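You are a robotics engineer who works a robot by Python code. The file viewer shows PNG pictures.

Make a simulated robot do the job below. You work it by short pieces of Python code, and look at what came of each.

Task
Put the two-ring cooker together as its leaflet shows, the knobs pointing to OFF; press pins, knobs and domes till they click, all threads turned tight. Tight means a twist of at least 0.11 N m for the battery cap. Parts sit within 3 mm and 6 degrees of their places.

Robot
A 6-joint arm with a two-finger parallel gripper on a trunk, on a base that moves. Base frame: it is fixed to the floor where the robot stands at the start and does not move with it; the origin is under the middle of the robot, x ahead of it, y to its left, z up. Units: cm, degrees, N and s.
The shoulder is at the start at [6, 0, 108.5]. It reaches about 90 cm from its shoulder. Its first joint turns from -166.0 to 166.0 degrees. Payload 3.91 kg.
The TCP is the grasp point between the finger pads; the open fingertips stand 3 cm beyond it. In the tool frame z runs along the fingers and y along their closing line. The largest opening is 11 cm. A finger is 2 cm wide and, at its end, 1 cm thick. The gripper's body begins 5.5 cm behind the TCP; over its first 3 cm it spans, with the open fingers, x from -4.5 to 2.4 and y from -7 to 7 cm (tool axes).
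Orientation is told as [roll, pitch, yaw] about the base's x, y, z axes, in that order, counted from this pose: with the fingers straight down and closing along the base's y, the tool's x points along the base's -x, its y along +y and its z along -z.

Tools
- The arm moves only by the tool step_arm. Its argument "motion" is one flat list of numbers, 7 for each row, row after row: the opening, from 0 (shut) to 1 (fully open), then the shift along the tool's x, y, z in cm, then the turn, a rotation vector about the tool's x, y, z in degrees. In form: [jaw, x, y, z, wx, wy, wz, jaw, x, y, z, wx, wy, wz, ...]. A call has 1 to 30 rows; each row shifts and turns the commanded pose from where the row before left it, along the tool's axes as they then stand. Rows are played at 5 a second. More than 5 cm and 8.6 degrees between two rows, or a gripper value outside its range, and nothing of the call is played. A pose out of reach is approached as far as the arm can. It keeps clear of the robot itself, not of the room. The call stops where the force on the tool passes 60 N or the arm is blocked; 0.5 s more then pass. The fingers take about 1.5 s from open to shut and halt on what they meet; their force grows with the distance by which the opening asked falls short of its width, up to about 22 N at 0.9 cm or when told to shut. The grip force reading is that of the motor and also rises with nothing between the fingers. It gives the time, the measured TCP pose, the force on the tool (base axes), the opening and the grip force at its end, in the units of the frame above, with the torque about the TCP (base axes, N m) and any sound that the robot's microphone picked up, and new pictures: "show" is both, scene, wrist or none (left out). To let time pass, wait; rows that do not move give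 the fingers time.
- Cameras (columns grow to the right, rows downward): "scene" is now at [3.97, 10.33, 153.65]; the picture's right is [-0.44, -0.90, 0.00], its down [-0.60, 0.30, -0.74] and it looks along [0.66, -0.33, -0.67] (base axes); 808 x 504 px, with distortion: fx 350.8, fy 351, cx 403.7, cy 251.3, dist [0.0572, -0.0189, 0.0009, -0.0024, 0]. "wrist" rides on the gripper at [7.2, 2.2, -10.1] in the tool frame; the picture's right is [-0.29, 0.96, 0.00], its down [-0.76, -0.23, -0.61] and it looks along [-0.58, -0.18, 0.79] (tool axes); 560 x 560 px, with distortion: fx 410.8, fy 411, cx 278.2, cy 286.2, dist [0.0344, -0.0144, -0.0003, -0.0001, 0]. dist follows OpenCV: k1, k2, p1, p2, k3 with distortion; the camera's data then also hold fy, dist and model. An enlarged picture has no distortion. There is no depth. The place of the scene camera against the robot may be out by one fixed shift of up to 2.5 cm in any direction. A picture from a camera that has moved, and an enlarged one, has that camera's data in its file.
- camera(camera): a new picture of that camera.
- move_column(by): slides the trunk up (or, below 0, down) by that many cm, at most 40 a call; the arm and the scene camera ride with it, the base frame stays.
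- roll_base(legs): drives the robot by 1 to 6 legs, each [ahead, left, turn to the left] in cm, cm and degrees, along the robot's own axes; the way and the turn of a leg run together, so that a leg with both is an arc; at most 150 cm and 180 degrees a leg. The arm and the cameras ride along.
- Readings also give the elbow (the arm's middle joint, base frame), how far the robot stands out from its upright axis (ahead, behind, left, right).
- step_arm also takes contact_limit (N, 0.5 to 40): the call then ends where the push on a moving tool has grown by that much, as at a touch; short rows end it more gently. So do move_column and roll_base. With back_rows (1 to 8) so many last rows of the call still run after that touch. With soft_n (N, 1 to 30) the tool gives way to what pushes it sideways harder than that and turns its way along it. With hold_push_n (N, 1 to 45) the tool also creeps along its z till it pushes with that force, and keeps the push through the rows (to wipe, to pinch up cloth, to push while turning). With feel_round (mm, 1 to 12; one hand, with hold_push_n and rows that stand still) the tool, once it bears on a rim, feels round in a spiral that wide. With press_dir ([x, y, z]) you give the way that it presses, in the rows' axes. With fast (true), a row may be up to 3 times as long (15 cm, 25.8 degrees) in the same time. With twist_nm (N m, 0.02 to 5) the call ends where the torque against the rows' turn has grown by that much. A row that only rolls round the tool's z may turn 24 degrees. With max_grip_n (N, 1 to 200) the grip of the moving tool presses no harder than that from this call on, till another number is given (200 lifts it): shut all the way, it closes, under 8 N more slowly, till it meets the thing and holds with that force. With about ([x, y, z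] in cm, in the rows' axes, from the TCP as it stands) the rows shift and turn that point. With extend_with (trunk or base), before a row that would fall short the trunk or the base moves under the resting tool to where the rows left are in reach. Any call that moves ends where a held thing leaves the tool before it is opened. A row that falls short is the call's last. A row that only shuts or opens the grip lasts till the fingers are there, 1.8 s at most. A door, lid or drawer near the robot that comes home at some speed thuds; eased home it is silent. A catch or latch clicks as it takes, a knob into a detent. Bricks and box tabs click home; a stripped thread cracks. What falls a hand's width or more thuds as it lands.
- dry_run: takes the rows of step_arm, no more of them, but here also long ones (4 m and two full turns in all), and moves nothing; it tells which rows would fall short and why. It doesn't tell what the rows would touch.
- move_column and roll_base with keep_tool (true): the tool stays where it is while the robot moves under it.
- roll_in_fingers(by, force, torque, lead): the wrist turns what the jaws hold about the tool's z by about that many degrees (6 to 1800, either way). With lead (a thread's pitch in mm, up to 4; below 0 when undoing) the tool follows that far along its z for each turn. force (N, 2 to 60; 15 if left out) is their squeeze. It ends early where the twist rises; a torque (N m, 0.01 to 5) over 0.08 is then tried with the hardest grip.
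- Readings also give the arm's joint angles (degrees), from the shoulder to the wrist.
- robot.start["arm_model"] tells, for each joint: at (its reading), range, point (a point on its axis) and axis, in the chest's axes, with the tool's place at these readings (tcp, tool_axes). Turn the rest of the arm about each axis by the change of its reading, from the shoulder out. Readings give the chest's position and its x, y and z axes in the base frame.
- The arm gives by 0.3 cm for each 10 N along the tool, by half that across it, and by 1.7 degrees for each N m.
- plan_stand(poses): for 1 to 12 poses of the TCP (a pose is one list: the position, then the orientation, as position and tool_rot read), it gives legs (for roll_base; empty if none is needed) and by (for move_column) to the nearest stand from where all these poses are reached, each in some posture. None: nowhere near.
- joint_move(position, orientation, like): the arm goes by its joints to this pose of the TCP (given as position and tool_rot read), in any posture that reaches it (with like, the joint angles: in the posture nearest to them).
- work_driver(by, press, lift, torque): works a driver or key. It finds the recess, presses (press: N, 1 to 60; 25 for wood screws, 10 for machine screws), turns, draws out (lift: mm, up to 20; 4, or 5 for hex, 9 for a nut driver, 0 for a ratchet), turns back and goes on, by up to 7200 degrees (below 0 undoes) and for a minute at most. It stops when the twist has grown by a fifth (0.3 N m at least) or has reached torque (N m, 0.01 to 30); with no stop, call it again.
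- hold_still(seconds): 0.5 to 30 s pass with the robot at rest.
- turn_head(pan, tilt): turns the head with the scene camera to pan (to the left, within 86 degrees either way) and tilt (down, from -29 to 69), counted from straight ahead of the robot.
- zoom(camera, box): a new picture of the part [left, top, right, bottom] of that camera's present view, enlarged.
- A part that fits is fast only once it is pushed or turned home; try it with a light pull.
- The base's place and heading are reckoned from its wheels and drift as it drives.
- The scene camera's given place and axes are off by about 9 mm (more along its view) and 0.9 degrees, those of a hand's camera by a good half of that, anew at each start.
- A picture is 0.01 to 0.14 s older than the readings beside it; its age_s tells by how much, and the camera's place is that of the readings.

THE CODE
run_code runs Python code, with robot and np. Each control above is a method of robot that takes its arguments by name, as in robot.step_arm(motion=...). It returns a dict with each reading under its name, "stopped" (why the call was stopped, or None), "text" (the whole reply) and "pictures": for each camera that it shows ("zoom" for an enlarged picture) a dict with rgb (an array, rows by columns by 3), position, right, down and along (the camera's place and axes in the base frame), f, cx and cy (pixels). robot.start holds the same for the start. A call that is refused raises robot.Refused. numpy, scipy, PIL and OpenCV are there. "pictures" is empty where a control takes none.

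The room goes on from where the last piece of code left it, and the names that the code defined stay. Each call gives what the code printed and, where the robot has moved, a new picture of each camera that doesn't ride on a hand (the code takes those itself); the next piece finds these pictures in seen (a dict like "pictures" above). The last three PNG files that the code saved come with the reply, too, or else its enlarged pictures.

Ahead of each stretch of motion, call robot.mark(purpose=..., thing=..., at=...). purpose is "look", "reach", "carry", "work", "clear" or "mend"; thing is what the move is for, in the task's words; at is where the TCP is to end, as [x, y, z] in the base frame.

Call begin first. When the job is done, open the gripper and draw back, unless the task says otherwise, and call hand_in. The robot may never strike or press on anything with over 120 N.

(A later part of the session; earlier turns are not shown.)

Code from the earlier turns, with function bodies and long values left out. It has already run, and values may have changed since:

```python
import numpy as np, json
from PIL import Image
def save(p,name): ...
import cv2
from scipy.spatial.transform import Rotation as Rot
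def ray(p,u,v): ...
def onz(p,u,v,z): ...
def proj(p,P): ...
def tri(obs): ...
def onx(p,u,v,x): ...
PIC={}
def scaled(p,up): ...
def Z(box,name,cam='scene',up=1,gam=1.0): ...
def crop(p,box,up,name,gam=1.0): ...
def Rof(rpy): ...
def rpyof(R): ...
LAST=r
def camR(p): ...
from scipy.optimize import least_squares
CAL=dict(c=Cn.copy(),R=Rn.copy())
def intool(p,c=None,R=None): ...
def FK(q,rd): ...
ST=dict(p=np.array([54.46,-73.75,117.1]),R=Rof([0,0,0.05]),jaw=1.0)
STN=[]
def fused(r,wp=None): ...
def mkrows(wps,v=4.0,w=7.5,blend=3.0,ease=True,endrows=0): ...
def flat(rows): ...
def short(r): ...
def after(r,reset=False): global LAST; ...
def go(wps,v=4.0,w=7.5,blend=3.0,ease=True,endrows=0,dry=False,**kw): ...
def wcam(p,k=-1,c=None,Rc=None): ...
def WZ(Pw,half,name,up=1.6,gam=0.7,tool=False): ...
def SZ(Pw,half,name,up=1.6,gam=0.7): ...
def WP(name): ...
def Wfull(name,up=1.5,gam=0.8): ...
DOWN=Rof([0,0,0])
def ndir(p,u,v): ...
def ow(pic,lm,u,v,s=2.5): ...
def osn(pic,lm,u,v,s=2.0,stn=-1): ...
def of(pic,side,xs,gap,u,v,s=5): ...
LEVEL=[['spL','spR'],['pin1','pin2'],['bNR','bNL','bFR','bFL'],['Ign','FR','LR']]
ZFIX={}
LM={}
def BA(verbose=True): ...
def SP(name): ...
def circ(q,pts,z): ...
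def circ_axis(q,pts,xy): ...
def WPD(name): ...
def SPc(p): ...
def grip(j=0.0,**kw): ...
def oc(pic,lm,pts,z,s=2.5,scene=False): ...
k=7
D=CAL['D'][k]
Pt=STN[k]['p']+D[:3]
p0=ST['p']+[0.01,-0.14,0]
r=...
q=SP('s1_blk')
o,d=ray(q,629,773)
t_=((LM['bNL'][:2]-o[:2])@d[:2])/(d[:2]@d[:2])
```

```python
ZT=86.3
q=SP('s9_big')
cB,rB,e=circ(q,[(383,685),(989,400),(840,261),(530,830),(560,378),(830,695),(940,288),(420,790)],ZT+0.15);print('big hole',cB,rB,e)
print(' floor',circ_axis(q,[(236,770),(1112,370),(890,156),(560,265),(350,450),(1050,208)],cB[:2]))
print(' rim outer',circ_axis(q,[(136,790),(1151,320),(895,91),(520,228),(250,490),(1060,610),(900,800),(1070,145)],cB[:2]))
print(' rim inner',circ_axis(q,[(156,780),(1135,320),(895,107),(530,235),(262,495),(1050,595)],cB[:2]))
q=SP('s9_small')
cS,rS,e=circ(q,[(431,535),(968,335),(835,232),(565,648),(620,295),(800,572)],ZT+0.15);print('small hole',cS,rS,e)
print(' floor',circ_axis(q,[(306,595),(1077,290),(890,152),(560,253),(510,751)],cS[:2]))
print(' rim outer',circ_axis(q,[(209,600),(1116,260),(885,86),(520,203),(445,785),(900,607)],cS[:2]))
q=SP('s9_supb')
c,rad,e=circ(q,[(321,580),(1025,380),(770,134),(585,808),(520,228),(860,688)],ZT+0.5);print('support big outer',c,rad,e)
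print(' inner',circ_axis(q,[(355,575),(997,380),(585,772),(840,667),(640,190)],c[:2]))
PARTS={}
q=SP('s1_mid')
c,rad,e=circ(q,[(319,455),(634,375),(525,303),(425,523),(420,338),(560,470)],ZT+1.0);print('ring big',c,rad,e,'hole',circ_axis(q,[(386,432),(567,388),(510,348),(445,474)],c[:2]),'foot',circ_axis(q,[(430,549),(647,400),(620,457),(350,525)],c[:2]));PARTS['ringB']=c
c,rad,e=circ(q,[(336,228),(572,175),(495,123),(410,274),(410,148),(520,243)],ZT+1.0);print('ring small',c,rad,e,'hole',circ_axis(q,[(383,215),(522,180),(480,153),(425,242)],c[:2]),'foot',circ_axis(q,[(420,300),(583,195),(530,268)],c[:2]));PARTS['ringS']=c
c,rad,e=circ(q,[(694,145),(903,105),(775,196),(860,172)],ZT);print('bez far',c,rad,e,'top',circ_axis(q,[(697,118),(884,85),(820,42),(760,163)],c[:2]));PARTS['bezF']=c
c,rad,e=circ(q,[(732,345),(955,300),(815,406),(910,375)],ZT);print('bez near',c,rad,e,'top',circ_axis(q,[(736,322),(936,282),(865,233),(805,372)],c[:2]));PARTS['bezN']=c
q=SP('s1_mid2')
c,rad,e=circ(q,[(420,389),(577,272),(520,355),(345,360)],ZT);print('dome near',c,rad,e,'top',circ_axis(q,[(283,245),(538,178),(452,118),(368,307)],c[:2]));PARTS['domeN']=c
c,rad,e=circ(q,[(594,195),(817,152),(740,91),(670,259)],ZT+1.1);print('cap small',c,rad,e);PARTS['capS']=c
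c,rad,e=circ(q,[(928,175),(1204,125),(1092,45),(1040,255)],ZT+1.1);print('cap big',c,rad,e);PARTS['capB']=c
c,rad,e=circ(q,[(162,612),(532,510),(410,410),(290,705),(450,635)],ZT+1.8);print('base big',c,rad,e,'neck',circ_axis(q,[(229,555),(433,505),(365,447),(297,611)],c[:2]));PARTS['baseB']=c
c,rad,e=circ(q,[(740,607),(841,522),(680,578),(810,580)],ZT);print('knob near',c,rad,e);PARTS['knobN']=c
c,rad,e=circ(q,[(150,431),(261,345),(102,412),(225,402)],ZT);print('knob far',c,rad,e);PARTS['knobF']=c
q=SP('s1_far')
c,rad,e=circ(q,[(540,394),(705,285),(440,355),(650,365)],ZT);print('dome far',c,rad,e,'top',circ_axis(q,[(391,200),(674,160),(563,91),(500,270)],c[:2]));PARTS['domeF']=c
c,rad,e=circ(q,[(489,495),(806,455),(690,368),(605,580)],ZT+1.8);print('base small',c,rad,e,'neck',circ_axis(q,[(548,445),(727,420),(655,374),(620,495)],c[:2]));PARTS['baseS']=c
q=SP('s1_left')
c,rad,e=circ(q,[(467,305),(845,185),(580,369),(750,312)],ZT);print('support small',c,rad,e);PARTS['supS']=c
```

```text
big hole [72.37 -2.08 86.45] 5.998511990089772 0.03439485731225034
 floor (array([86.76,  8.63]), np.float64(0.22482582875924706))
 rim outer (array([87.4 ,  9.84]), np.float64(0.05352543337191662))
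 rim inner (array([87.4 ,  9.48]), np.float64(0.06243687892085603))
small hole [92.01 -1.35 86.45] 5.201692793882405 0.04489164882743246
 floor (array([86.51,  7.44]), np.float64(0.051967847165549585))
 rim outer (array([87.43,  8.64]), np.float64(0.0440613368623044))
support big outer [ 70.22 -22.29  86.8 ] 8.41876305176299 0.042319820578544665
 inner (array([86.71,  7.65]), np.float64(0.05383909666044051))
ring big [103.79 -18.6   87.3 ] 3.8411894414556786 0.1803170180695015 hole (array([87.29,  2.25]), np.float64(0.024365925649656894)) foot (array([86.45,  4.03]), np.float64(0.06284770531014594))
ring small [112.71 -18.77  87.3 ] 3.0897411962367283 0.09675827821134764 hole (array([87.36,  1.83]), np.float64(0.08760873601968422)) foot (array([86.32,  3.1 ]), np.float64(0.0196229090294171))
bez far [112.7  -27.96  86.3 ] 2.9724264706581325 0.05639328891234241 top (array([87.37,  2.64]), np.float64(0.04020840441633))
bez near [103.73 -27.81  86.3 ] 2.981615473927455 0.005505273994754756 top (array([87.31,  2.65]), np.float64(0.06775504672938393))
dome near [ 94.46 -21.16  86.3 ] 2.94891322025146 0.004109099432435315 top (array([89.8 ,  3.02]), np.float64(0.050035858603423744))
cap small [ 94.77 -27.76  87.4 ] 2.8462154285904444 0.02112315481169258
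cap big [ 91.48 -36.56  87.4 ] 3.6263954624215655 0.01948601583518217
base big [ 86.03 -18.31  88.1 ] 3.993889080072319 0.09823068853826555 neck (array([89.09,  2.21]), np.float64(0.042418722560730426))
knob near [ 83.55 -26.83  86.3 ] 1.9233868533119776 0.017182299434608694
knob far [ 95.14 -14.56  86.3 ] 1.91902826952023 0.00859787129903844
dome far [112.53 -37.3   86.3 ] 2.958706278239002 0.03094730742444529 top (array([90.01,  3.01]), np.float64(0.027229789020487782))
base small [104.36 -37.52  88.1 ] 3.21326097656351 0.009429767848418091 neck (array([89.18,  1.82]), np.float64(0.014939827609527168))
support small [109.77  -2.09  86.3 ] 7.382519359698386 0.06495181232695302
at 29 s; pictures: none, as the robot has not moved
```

```python
q=intool(PIC['fB'])
for uv in [(205,192),(290,167),(330,152),(385,141),(440,148),(470,165),(520,210),(560,255),(620,330),(690,420),(740,435),(800,432),(885,426),(1008,535)]:
    X=onx(q,*uv,1.0); print(uv,X-[0,5.5,0])
q=intool(PIC['w4_z'])
for uv in [(509,408),(563,393),(620,378),(665,383),(690,405),(725,490),(760,628),(805,625),(825,690),(870,860)]:
    X=onx(q,*uv,1.0); print(uv,X-[0,.54,0])
for uv in [(305,467),(248,478),(200,488),(165,510),(140,560),(122,680),(115,772),(22,820)]:
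    X=onx(q,*uv,1.0); print(uv,X+[0,.54,0])
Z([140,395,200,450],'s9_rim',up=1.5,gam=0.8)
Z([30,440,90,504],'s9_rim2',up=1.5,gam=0.8)
```

```text
(205, 192) [1.   0.07 2.94]
(290, 167) [1.   0.41 2.96]
(330, 152) [1.   0.58 2.99]
(385, 141) [1.   0.79 2.96]
(440, 148) [1.   0.94 2.78]
(470, 165) [1.   0.98 2.57]
(520, 210) [1.   1.01 2.12]
(560, 255) [1.   1.   1.71]
(620, 330) [1.   0.98 1.07]
(690, 420) [1.   0.94 0.38]
(740, 435) [1.   1.04 0.21]
(800, 432) [1.   1.2  0.14]
(885, 426) [1.   1.44 0.04]
(1008, 535) [ 1.    1.47 -0.73]
(509, 408) [1.   0.08 2.97]
(563, 393) [1.   0.4  2.97]
(620, 378) [1.   0.74 2.96]
(665, 383) [1.   0.98 2.76]
(690, 405) [1.   1.1  2.44]
(725, 490) [1.   1.19 1.46]
(760, 628) [1.   1.22 0.12]
(805, 625) [1.   1.43 0.05]
(825, 690) [ 1.    1.46 -0.52]
(870, 860) [ 1.    1.48 -1.8 ]
(305, 467) [ 1.   -0.06  2.92]
(248, 478) [ 1.   -0.41  2.98]
(200, 488) [ 1.   -0.71  3.02]
(165, 510) [ 1.   -0.92  2.87]
(140, 560) [ 1.   -1.03  2.36]
(122, 680) [ 1.   -1.03  1.14]
(115, 772) [ 1.   -1.    0.28]
(22, 820) [ 1.   -1.47  0.07]
at 29 s; pictures: s9_rim.png, s9_rim2.png
```

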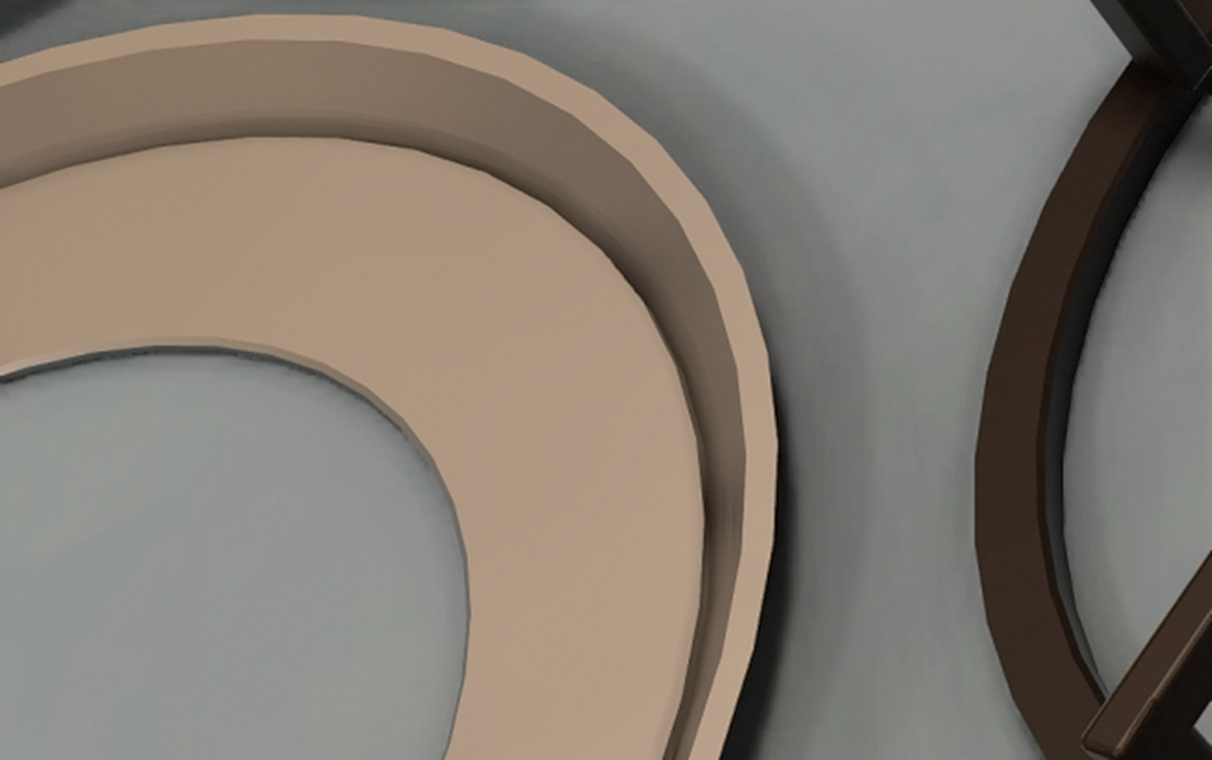

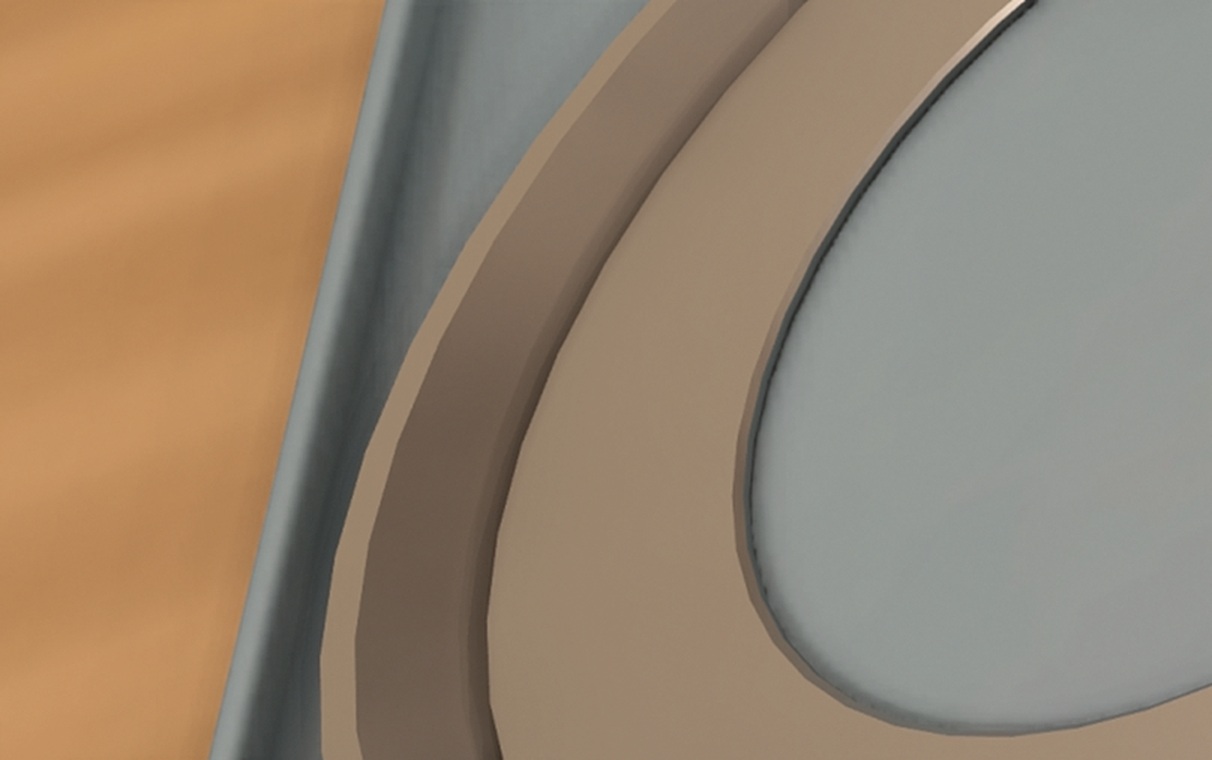

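```python
q=SP('s9_rim'); q2=SP('s9_rim2'); qb=SP('s9_big')
def circ_multi(sets,xy):
    f=lambda x:[np.linalg.norm(onz(q_,u,v,x[0])[:2]-xy)-x[1] for q_,pts in sets for u,v in pts]
    s=least_squares(f,[87,8.]); return s.x,np.abs(s.fun).max()
print('floor edge',circ_multi([(q,[(250,137),(415,148),(552,209),(645,305),(701,441),(702,605)]),(q2,[(657,182),(558,352),(497,535),(488,625),(492,710)])],cB[:2]))
print('rim inner',circ_multi([(q,[(250,40),(430,53),(575,114),(680,222),(738,372),(742,545)]),(q2,[(555,160),(400,440),(356,640),(368,548)])],cB[:2]))
print('rim outer',circ_multi([(q,[(255,14),(445,29),(597,94),(706,200),(768,353),(774,540)]),(q2,[(540,140),(365,452),(320,655),(336,555)])],cB[:2]))
print('hole top',circ_multi([(q,[(200,337),(345,372),(432,455),(470,610)]),(q2,[(733,495),(770,635),(985,737),(815,255)])],cB[:2]))
def IK(p,R,q0,rd=None):
    rd=LAST if rd is None else rd
    idx=[0,1,3,4,5,6]
    def f(x):
        q=np.zeros(7);q[idx]=x; P_,R_=FK(q,rd)
        return np.r_[P_-p,np.degrees(Rot.from_matrix(R_.T@R).as_rotvec())*0.5,(x-np.array(q0)[idx])*1e-4]
    s=least_squares(f,np.array(q0)[idx]); q=np.zeros(7);q[idx]=s.x
    return q,np.linalg.norm(s.fun[:6])
def sim(wps,every=3,start=None,q0=None,**kw):
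    old=dict(ST)
    if start is not None: ST['p'],ST['R']=np.array(start[0],float),start[1]
    rows,poses=mkrows(wps,**kw); ST.update(old)
    q=np.array(LAST['joint angles'] if q0 is None else q0); mx=0
    for i,(p,R) in enumerate(poses):
        q1,e=IK(p,R,q); mx=max(mx,np.abs(q1-q).max()) if i else 0; q=q1
        if i%every==0 or i==len(poses)-1 or e>0.05: print(i,p,np.round(q[[0,1,3,4,5,6]]),'wrist',p-20.5*R[:,2],'err %.2f'%e)
    print('rows',len(rows),'max step',mx); return q
TILT=41.
def rimpose(c,az,rmid,zmid,back=0.0):
    """TCP pose whose fingertip centre is at radius rmid, height zmid of a tray centred at c"""
    R=Rof([-TILT,0,az-90]); u=np.array([np.cos(np.radians(az)),np.sin(np.radians(az)),0])
    tip=np.array([c[0],c[1],zmid])+u*rmid
    return tip-R[:,2]*(3+back),R
pg,Rg=rimpose(cB,145,9.33,ZT+0.76,3.0)
print(pg)
path=[([84,-84.4,100.7],DOWN,.2),([77,-78,102],DOWN,.2),([68,-40,104],Rof([-15,0,22]),.15),(pg-Rg[:,2]*5+[0,-3,2],Rg,.12),(pg,Rg,.12)]
q=sim(path)
pp,Rp=rimpose(LM['burL'],110,9.33,93.55+0.76)
q=sim([(pg+[0,0,12],Rg,0),(pp+[0,0,6],Rp,0),(pp,Rp,0)],start=(pg,Rg),q0=q)
```

```text
floor edge (array([86.42,  8.64]), np.float64(0.022036624933269522))
rim inner (array([87.4 ,  9.47]), np.float64(0.08328462196356412))
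rim outer (array([87.42,  9.83]), np.float64(0.05636829083420736))
hole top (array([86.35,  5.98]), np.float64(0.0798924698265484))
[61.5   5.53 91.59]
0 [ 84.05 -84.34 100.24] [ 39.  63.  34.   0.  83. -39.] wrist [ 84.05 -84.34 120.74] err 0.00
3 [ 76.8  -76.6  102.05] [ 37.  44.  66.  -0.  69. -38.] wrist [ 76.76 -76.42 122.55] err 0.00
6 [ 73.99 -65.31 102.67] [ 27.  30.  88.  -4.  59. -32.] wrist [ 73.54 -63.57 123.09] err 0.00
9 [ 71.3  -53.95 103.27] [ 11.  20. 102. -10.  54. -19.] wrist [ 70.26 -50.72 123.48] err 0.00
12 [ 68.61 -42.58 103.86] [-10.  15. 108. -17.  56.  -1.] wrist [ 66.82 -37.96 123.75] err 0.00
15 [ 66.19 -31.25 102.69] [-33.  18. 108. -24.  57.  19.] wrist [ 62.49 -25.26 121.94] err 0.00
18 [ 63.85 -19.92 101.  ] [-53.  28. 100. -30.  62.  33.] wrist [ 57.83 -12.9  119.3 ] err 0.00
21 [61.5  -8.59 99.3 ] [-66.  40.  85. -34.  70.  37.] wrist [ 53.13  -0.98 116.4 ] err 0.00
24 [59.24  2.63 97.51] [-75.  55.  63. -38.  81.  34.] wrist [ 48.56  10.37 113.2 ] err 0.00
27 [61.5   5.53 91.59] [-74.  65.  54. -39.  79.  33.] wrist [ 50.48  13.24 107.06] err 0.00
rows 28 max step 11.772439620364018
0 [61.5   5.53 93.59] [-74.  64.  54. -39.  81.  32.] wrist [ 50.48  13.24 109.06] err 0.00
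3 [ 61.99   3.83 103.4 ] [-73.  53.  56. -38.  88.  27.] wrist [ 51.11  11.73 118.87] err 0.00
6 [ 65.29  -7.55 103.34] [-65.  42.  76. -39.  80.  32.] wrist [ 55.53   1.71 118.81] err 0.00
9 [ 68.63 -19.09 103.12] [-54.  34.  91. -42.  73.  34.] wrist [ 60.16  -8.63 118.6 ] err 0.00
12 [ 71.97 -30.62 102.91] [-39.  29.  99. -45.  66.  32.] wrist [ 64.94 -19.15 118.38] err 0.00
15 [ 75.3  -42.15 102.69] [-22.  28. 102. -50.  60.  28.] wrist [ 69.83 -29.86 118.16] err 0.00
18 [ 77.09 -48.31  97.98] [-12.  35. 102. -55.  52.  31.] wrist [ 72.49 -35.67 113.45] err 0.00
19 [ 77.09 -48.31  96.57] [-12.  37. 102. -57.  51.  34.] wrist [ 72.49 -35.67 112.05] err 0.00
rows 20 max step 7.39017646619812
at 29 s; pictures: none, as the robot has not moved
```

```python
TILT=40.5
pg,Rg=rimpose(cB,145,9.30,ZT+0.71,2.6)
path=[([84,-84.4,100.7],DOWN,.22),([77,-78,102],DOWN,.2),([68,-40,104],Rof([-15,0,22]),.15),(pg-Rg[:,2]*4+[0,-2,1.5],Rg,.12),(pg,Rg,.12)]
ST['jaw']=0.22
go(path,dry=True)
```

```text
27 every row is in reach
at 29 s; pictures: scene
```

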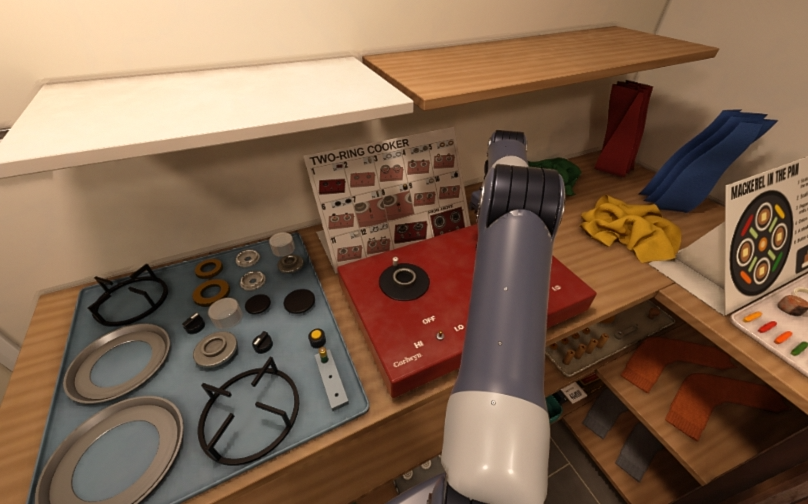

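```python
robot.mark(purpose='clear',thing='pin',at=[84,-84.4,100.7])
r=grip(0.22)
robot.mark(purpose='reach',thing='large drip tray',at=list(map(float,pg+Rg[:,2]*2.6)))
r=go(path)
Wfull('w10',1.8); WZ([0,0,5],90,'w10_z',tool=True)
```

```text
time=30.1 | position=[84.65, -84.52, 98.25] | tool_rot=[0.1, 0.3, 0.1] | wrist_force=[0.3, 0.4, 0.7] | wrist_torque=[-0.02, 0.01, -0.01] | finger_gap=2.5 | grip_force=0.2 | joint angles=[38.8, 65.4, 0.0, 32.4, -0.1, 82.4, -38.8] | chest position=[28.18, -44.01, 108.55] | stopped None | ['mean force: [-0.14, 0.38, -0.47]', "joints allow a turn about the tool's z of: [210.0, -130.0]"]
time=36.4 | position=[61.64, 5.45, 91.29] | tool_rot=[-40.5, 0.3, 55.2] | wrist_force=[-0.2, 0.3, -0.1] | wrist_torque=[0.0, 0.04, 0.0] | finger_gap=1.43 | grip_force=0.0 | joint angles=[-73.6, 64.9, 0.0, 55.6, -38.9, 78.0, 33.3] | chest position=[28.12, -43.71, 108.44] | stopped None | ["joints allow a turn about the tool's z of: [130.0, -200.0]"]
stn 10 cmd [61.77  5.34 91.27] [-40.5   0.   55. ] meas [61.67  5.46 91.26] [-40.52   0.27  55.16]
at 36 s; pictures: scene, w10.png, w10_z.png
```

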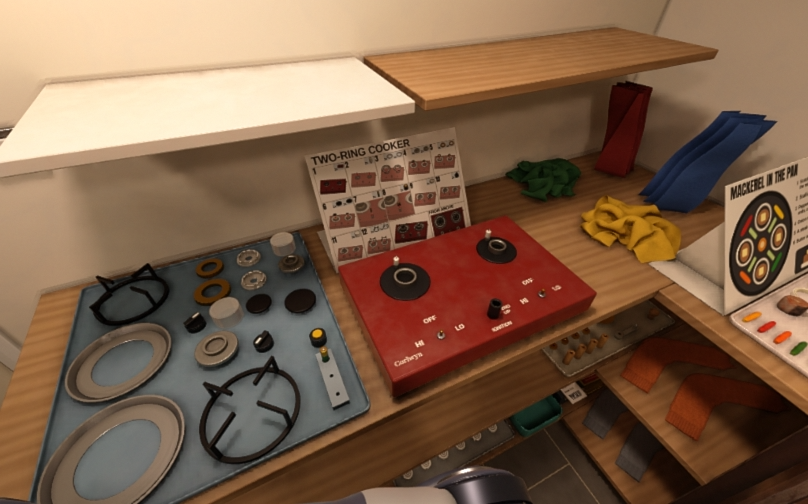

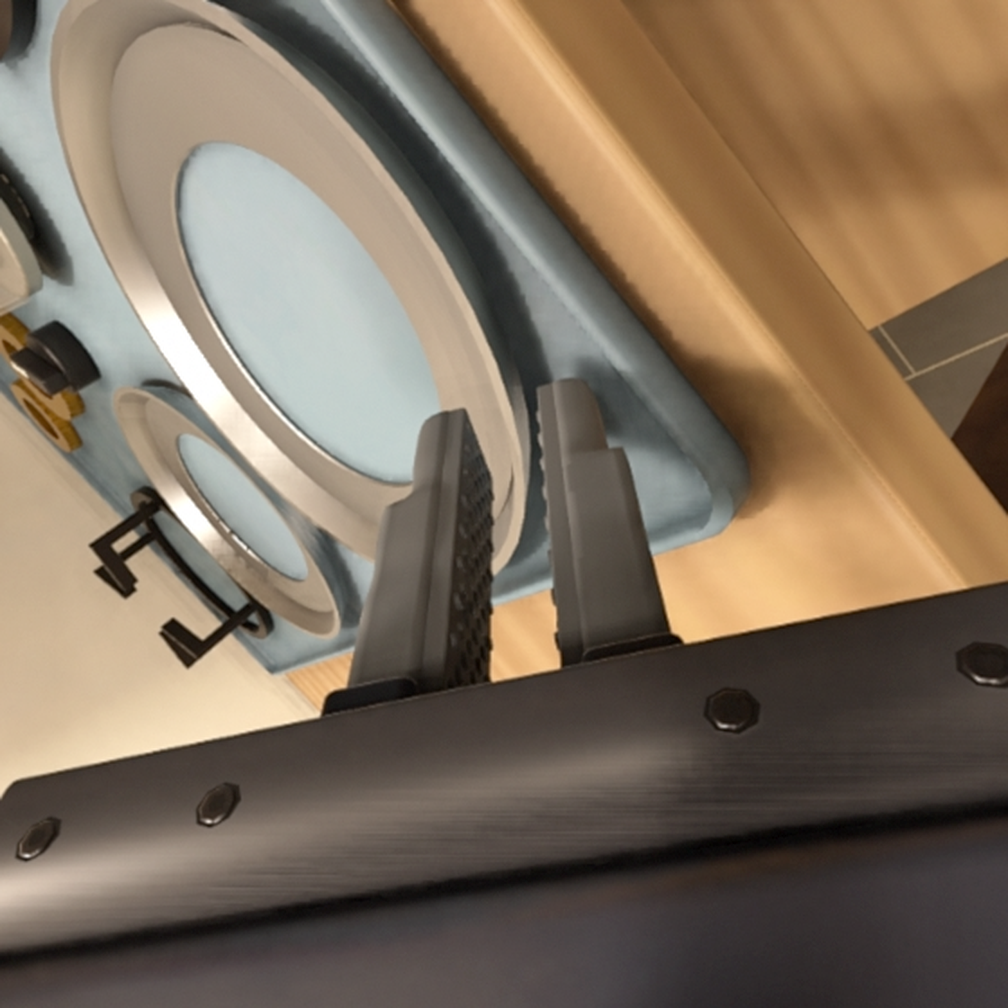

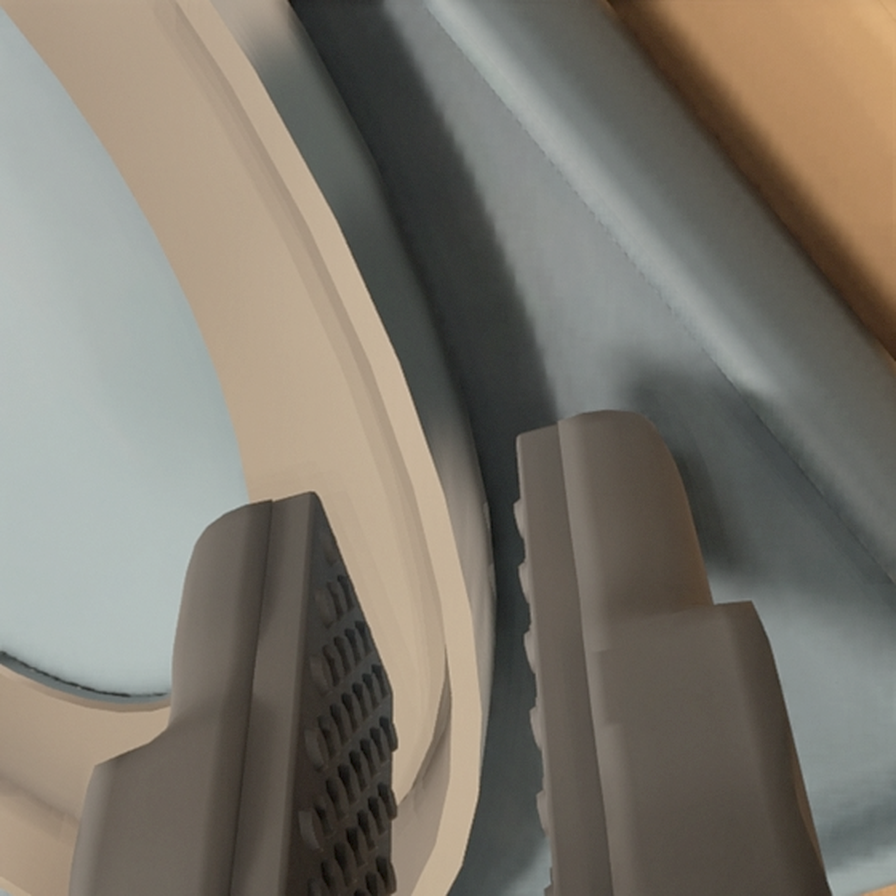

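```python
p=Z([20,0,300,280],'w10_h','wrist',2.0,0.8);p['stn']=10
def overlay(name,q,circles,out=None,gam=0.8):
    im=(255*(PIC[name]['rgb']/255.)**gam).astype(np.uint8).copy()
    a=np.radians(np.arange(0,360,4.))
    for c,rad,col in circles:
        pts=proj(q,np.c_[c[0]+rad*np.cos(a),c[1]+rad*np.sin(a),np.full(len(a),c[2])])
        for u,v in pts:
            if -10<u<3000 and -10<v<3000: cv2.circle(im,(int(round(u)),int(round(v))),1,col,-1)
    Image.fromarray(im).save((out or name)+'.png')
RED=(255,0,0);GRN=(0,255,0);BLU=(0,80,255)
cs=[([*cB[:2],86.45],6.0,RED),([*cB[:2],87.42],9.83,GRN),([*cB[:2],86.42],8.64,BLU)]
overlay('w10_h',WP('w10_h'),cs)
```

```text
at 36 s; pictures: w10_h.png
```

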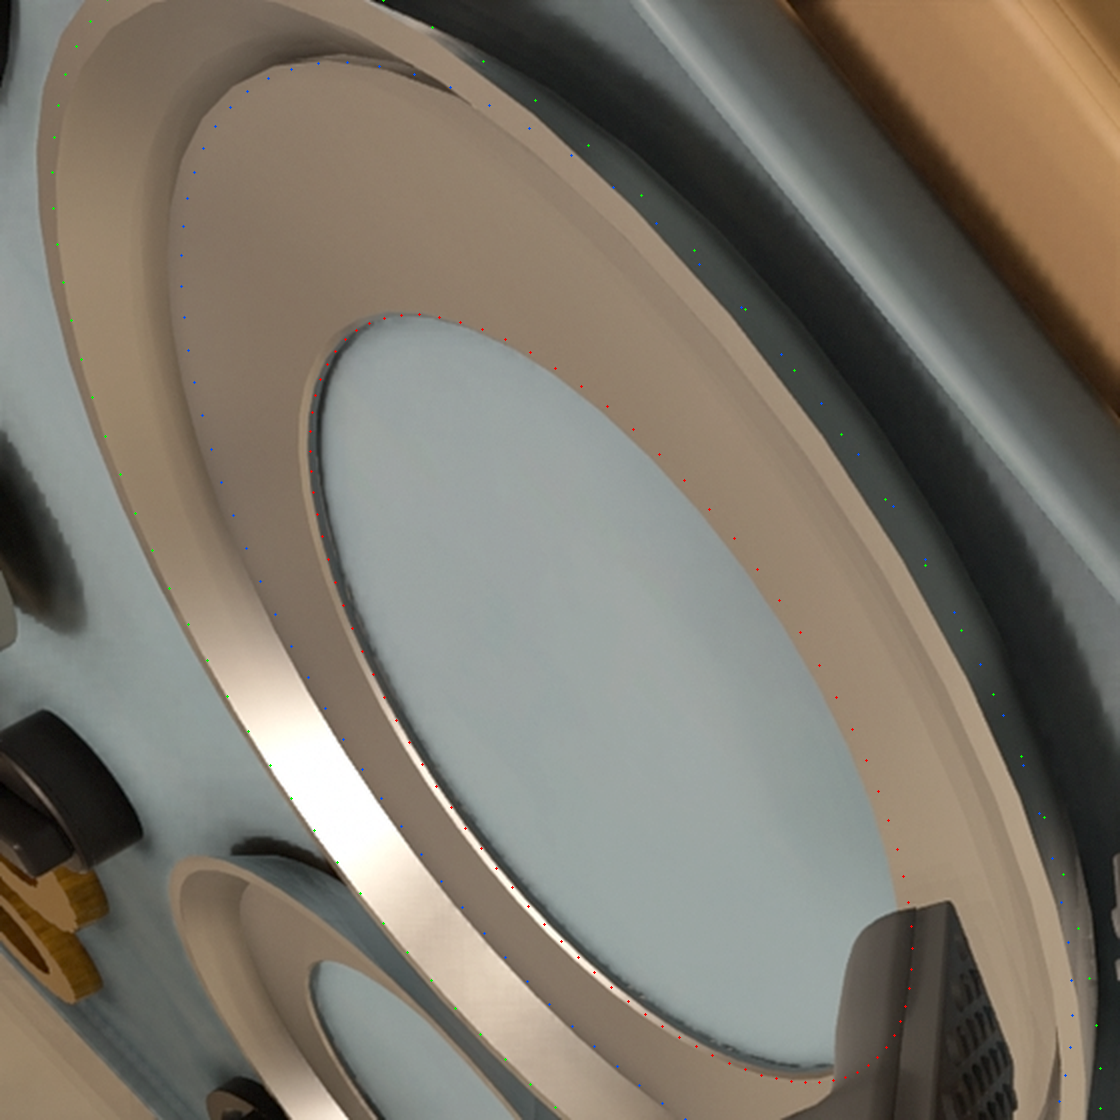

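```python
def fitrings(q,sets,x0):
    """sets: list of (pts, r or None, dz or None); unknown centre xy, base z; free r/dz where None"""
    n=len(sets)
    def f(x):
        out=[];k=3
        for pts,rad,dz in sets:
            if rad is None: rad=x[k];k+=1
            if dz is None: dz=x[k];k+=1
            out+=[np.linalg.norm(onz(q,u,v,x[2]+dz)[:2]-x[:2])-rad for u,v in pts]
        return out
    x=list(x0)
    for pts,rad,dz in sets:
        if rad is None: x.append(5.)
        if dz is None: x.append(0.5)
    s=least_squares(f,x); return s.x,np.abs(s.fun).max()
q=WP('w10_h')
hole=[(299,440),(400,312),(600,410),(770,605),(880,830),(800,1081),(600,985),(420,785),(330,585)]
rim=[(37,165),(85,405),(200,665),(330,870),(430,32),(560,140),(700,280),(870,510),(1000,760),(1060,930)]
bot=[(560,110),(720,235),(880,430),(1000,640),(1075,860)]
x,e=fitrings(q,[(hole,6.0,0.15),(rim,None,None),(bot,None,0.0)],[*cB[:2],86.3]);print(x,e)
print(cB)
q=WP('w10_z')
print('rim near fingers',[ (round(float(np.linalg.norm(onz(q,u,v,x[2]+x[4])[:2]-x[:2])),2)) for u,v in [(335,220),(400,365),(445,500),(472,630),(482,760)]])
print('rim inner near fingers',[ (round(float(np.linalg.norm(onz(q,u,v,x[2]+x[4])[:2]-x[:2])),2)) for u,v in [(310,235),(372,375),(418,510),(445,640),(452,760)]])
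```

```text
[72.35 -2.15 86.45  9.78  1.15  9.1 ] 0.2077218975345554
[72.37 -2.08 86.45]
rim near fingers [9.78, 9.79, 9.79, 9.77, 9.81]
rim inner near fingers [9.41, 9.41, 9.42, 9.42, 9.45]
at 36 s; pictures: none, as the robot has not moved
```

```python
q=WP('w10_h')
flo=[(170,250),(200,118),(275,66),(340,58),(185,400),(260,600),(400,845),(560,1030)]
x,e=fitrings(q,[(hole,6.0,0.15),(rim,None,None),(flo,None,0.15)],[*cB[:2],86.3]);print(x,e)
print([round(float(np.linalg.norm(onz(q,u,v,x[2])[:2]-x[:2])),2) for u,v in bot])
q=WP('w10_z')
print([round(float(np.linalg.norm(onz(q,u,v,x[2])[:2]-x[:2])),2) for u,v in [(290,0),(378,170),(440,340),(490,500),(495,620)]])
p=Z([215,20,335,140],'w10_wall','wrist',1.8,0.6);p['stn']=10
overlay('w10_wall',WP('w10_wall'),[([*x[:2],x[2]],8.9,RED),([*x[:2],x[2]+x[4]],x[3],GRN)],gam=0.6)
```

```text
[72.34 -2.12 86.46  9.79  1.15  8.66] 0.2025437837451154
[9.02, 9.15, 9.16, 9.14, 9.05]
[9.2, 9.16, 9.07, 9.17, 9.07]
at 36 s; pictures: w10_wall.png
```

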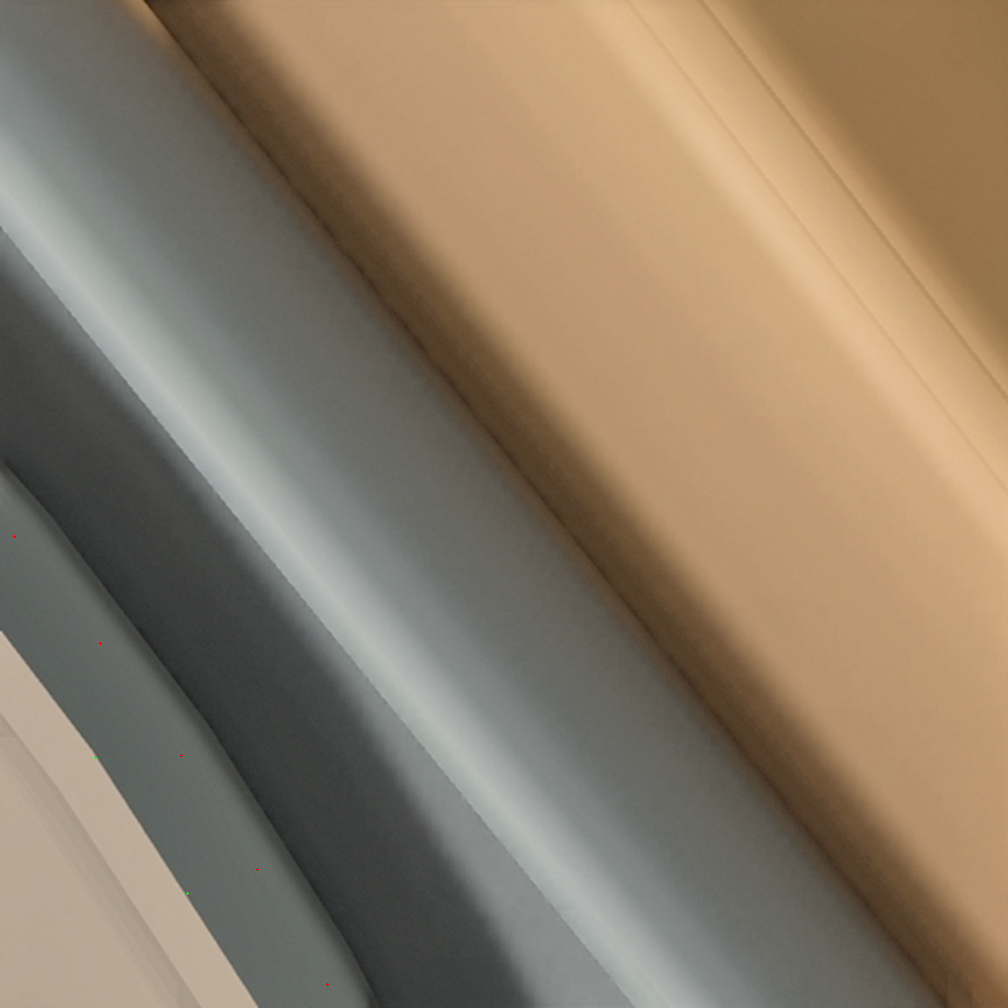

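```python
TILT=36.
cB2=np.array([72.35,-2.13]); zb=86.45
err=STN[-1]['p']-ST['p']; print(err)
pg,Rg=rimpose(cB2,145,9.24,zb+0.61); pg=pg-err*0.7
r=go([(pg-Rg[:,2]*1.1,Rg,0.085)],v=0.8,w=2.5,ease=False)
WZ([0,0,3.5],70,'w11_z',tool=True)
```

```text
[-0.1   0.12 -0.01]
time=37.5 | position=[62.65, 4.47, 90.35] | tool_rot=[-36.1, 0.0, 55.3] | wrist_force=[0.3, -0.7, -0.3] | wrist_torque=[0.01, 0.02, 0.0] | finger_gap=0.99 | grip_force=0.1 | joint angles=[-71.2, 63.6, 0.0, 58.4, -36.3, 73.0, 31.7] | chest position=[28.13, -43.71, 108.44] | stopped None | ["joints allow a turn about the tool's z of: [140.0, -200.0]"]
stn 11 cmd [62.88  4.46 90.39] [-36.   0.  55.] meas [62.65  4.46 90.36] [-36.14  -0.    55.28]
at 37 s; pictures: scene, w11_z.png
```

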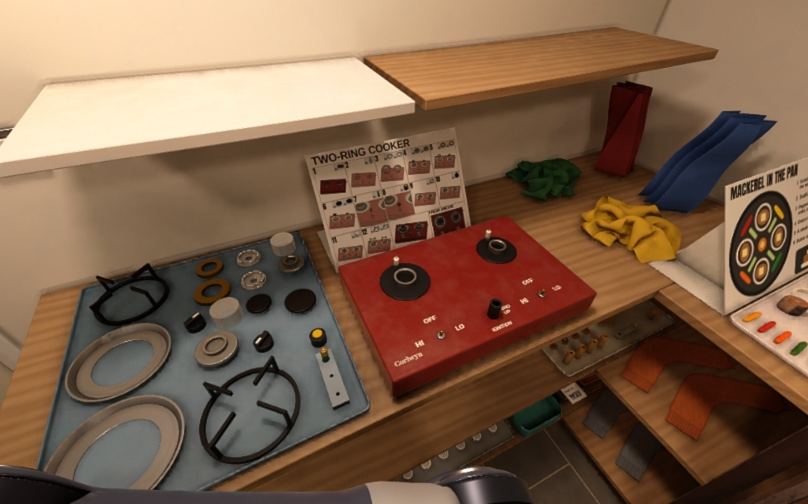

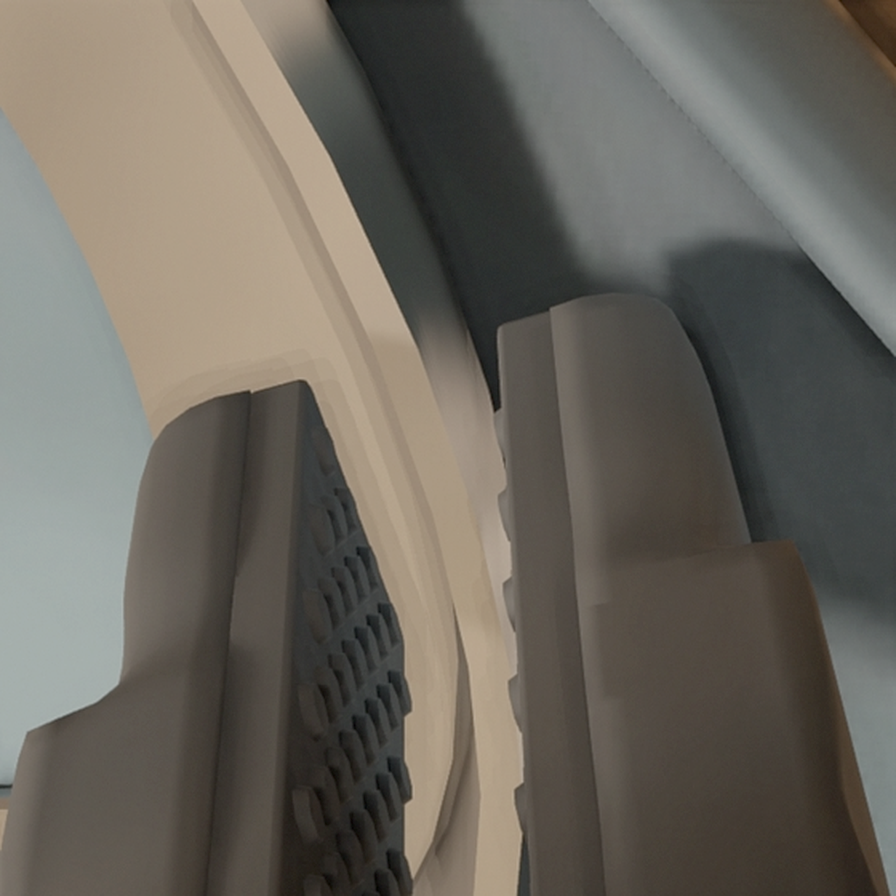

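```python
q=WP('w11_z')
X=np.array([onz(q,u,v,zb+1.15) for u,v in [(242,0),(330,160),(415,345),(470,490),(500,610),(520,790)]])
print(np.linalg.norm(X[:,:2]-cB2,axis=1)); print((X-STN[-1]['p'])@STN[-1]['R'])
r=go([(pg+Rg[:,2]*0.3,Rg,0.085)],v=0.15,ease=False,contact_limit=2.5)
WZ([0,0,3.],70,'w12_z',tool=True)
```

```text
[9.82 9.8  9.78 9.79 9.76 9.72]
[[ 2.99 -0.31  3.64]
 [ 2.01 -0.11  3.5 ]
 [ 0.79  0.02  3.4 ]
 [-0.25  0.07  3.37]
 [-1.19 -0.    3.42]
 [-2.8  -0.3   3.64]]
time=39.5 | position=[63.24, 4.3, 89.71] | tool_rot=[-36.1, 0.0, 55.2] | wrist_force=[0.0, 0.0, -0.2] | wrist_torque=[0.05, 0.0, 0.02] | finger_gap=0.99 | grip_force=0.1 | joint angles=[-70.7, 64.1, 0.0, 58.6, -36.5, 72.2, 31.7] | chest position=[28.13, -43.71, 108.44] | stopped stopped in row 8: the force on the tool changed by as much as was asked; the commanded pose now lies on the row's line, as far along as the tool got | ["joints allow a turn about the tool's z of: [140.0, -200.0]", "stopped in row 8: the force on the tool changed by as much as was asked; the commanded pose now lies on the row's line, as far along as the tool got"]
stn 12 cmd [63.21  4.26 89.75] [-36.14  -0.03  55.21] meas [63.21  4.26 89.75] [-36.14  -0.03  55.21]
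at 40 s; pictures: scene, w12_z.png
```

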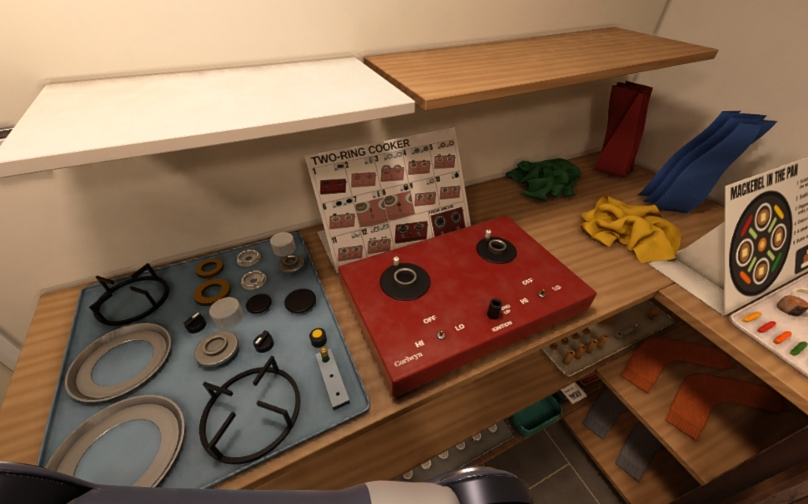

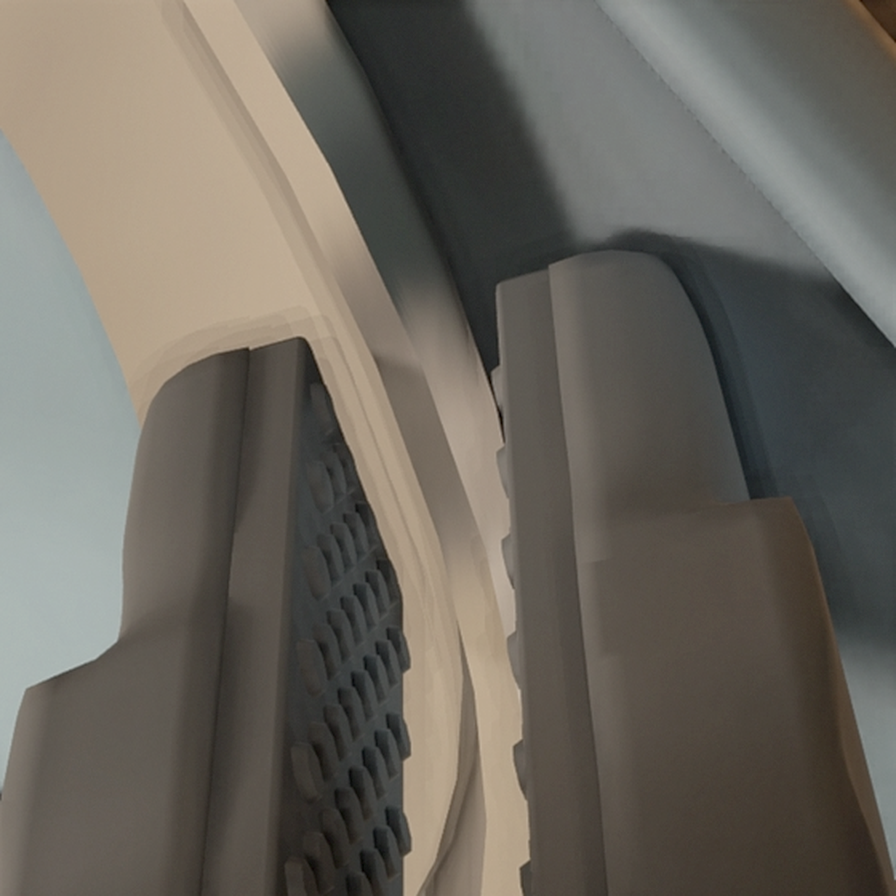

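```python
R_=ST['R']; d=np.array([0,-0.08,0.32])
r=robot.step_arm(motion=[0.085,*d,0,0,0, 0.085,0,0,0,0,0,0, 0,0,0,0,0,0,0]); ST['p']=ST['p']+R_@d; ST['jaw']=0; short(r); after(r)
WZ([0,0,3.],70,'w13_z',tool=True)
robot.mark(purpose='carry',thing='large drip tray',at=[77.1,-48.3,96.6])
r=go([(ST['p']+[0,0,2.5],None,0)],v=0.8,endrows=2)
Wfull('w14',1.8); WZ([0,0,3.],70,'w14_z',tool=True)
```

```text
time=40.5 | position=[63.48, 3.95, 89.61] | tool_rot=[-36.0, 0.1, 55.3] | wrist_force=[0.2, -0.4, 2.5] | wrist_torque=[-0.04, 0.08, -0.02] | finger_gap=0.29 | grip_force=22.1 | joint angles=[-70.4, 64.2, 0.0, 58.6, -36.6, 72.0, 31.6] | chest position=[28.13, -43.72, 108.44] | stopped None | ['mean force: [-1.44, 0.15, 2.75]', "joints allow a turn about the tool's z of: [140.0, -200.0]"]
stn 13 cmd [63.41  4.12 89.54] [-36.14  -0.03  55.21] meas [63.46  3.97 89.61] [-36.02   0.06  55.26]
time=42.0 | position=[63.37, 4.11, 91.93] | tool_rot=[-35.8, 0.1, 55.2] | wrist_force=[1.0, 0.9, -1.1] | wrist_torque=[0.1, 0.06, -0.01] | finger_gap=0.29 | grip_force=22.4 | joint angles=[-70.4, 61.7, 0.0, 59.0, -36.1, 73.6, 30.2] | chest position=[28.13, -43.71, 108.44] | stopped None | ['mean force: [0.16, -0.09, -1.14]', "joints allow a turn about the tool's z of: [140.0, -200.0]"]
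stn 14 cmd [63.41  4.12 92.04] [-36.14  -0.03  55.21] meas [63.35  4.09 91.94] [-35.88   0.04  55.2 ]
at 42 s; pictures: scene, w13_z.png, w14.png, w14_z.png
```

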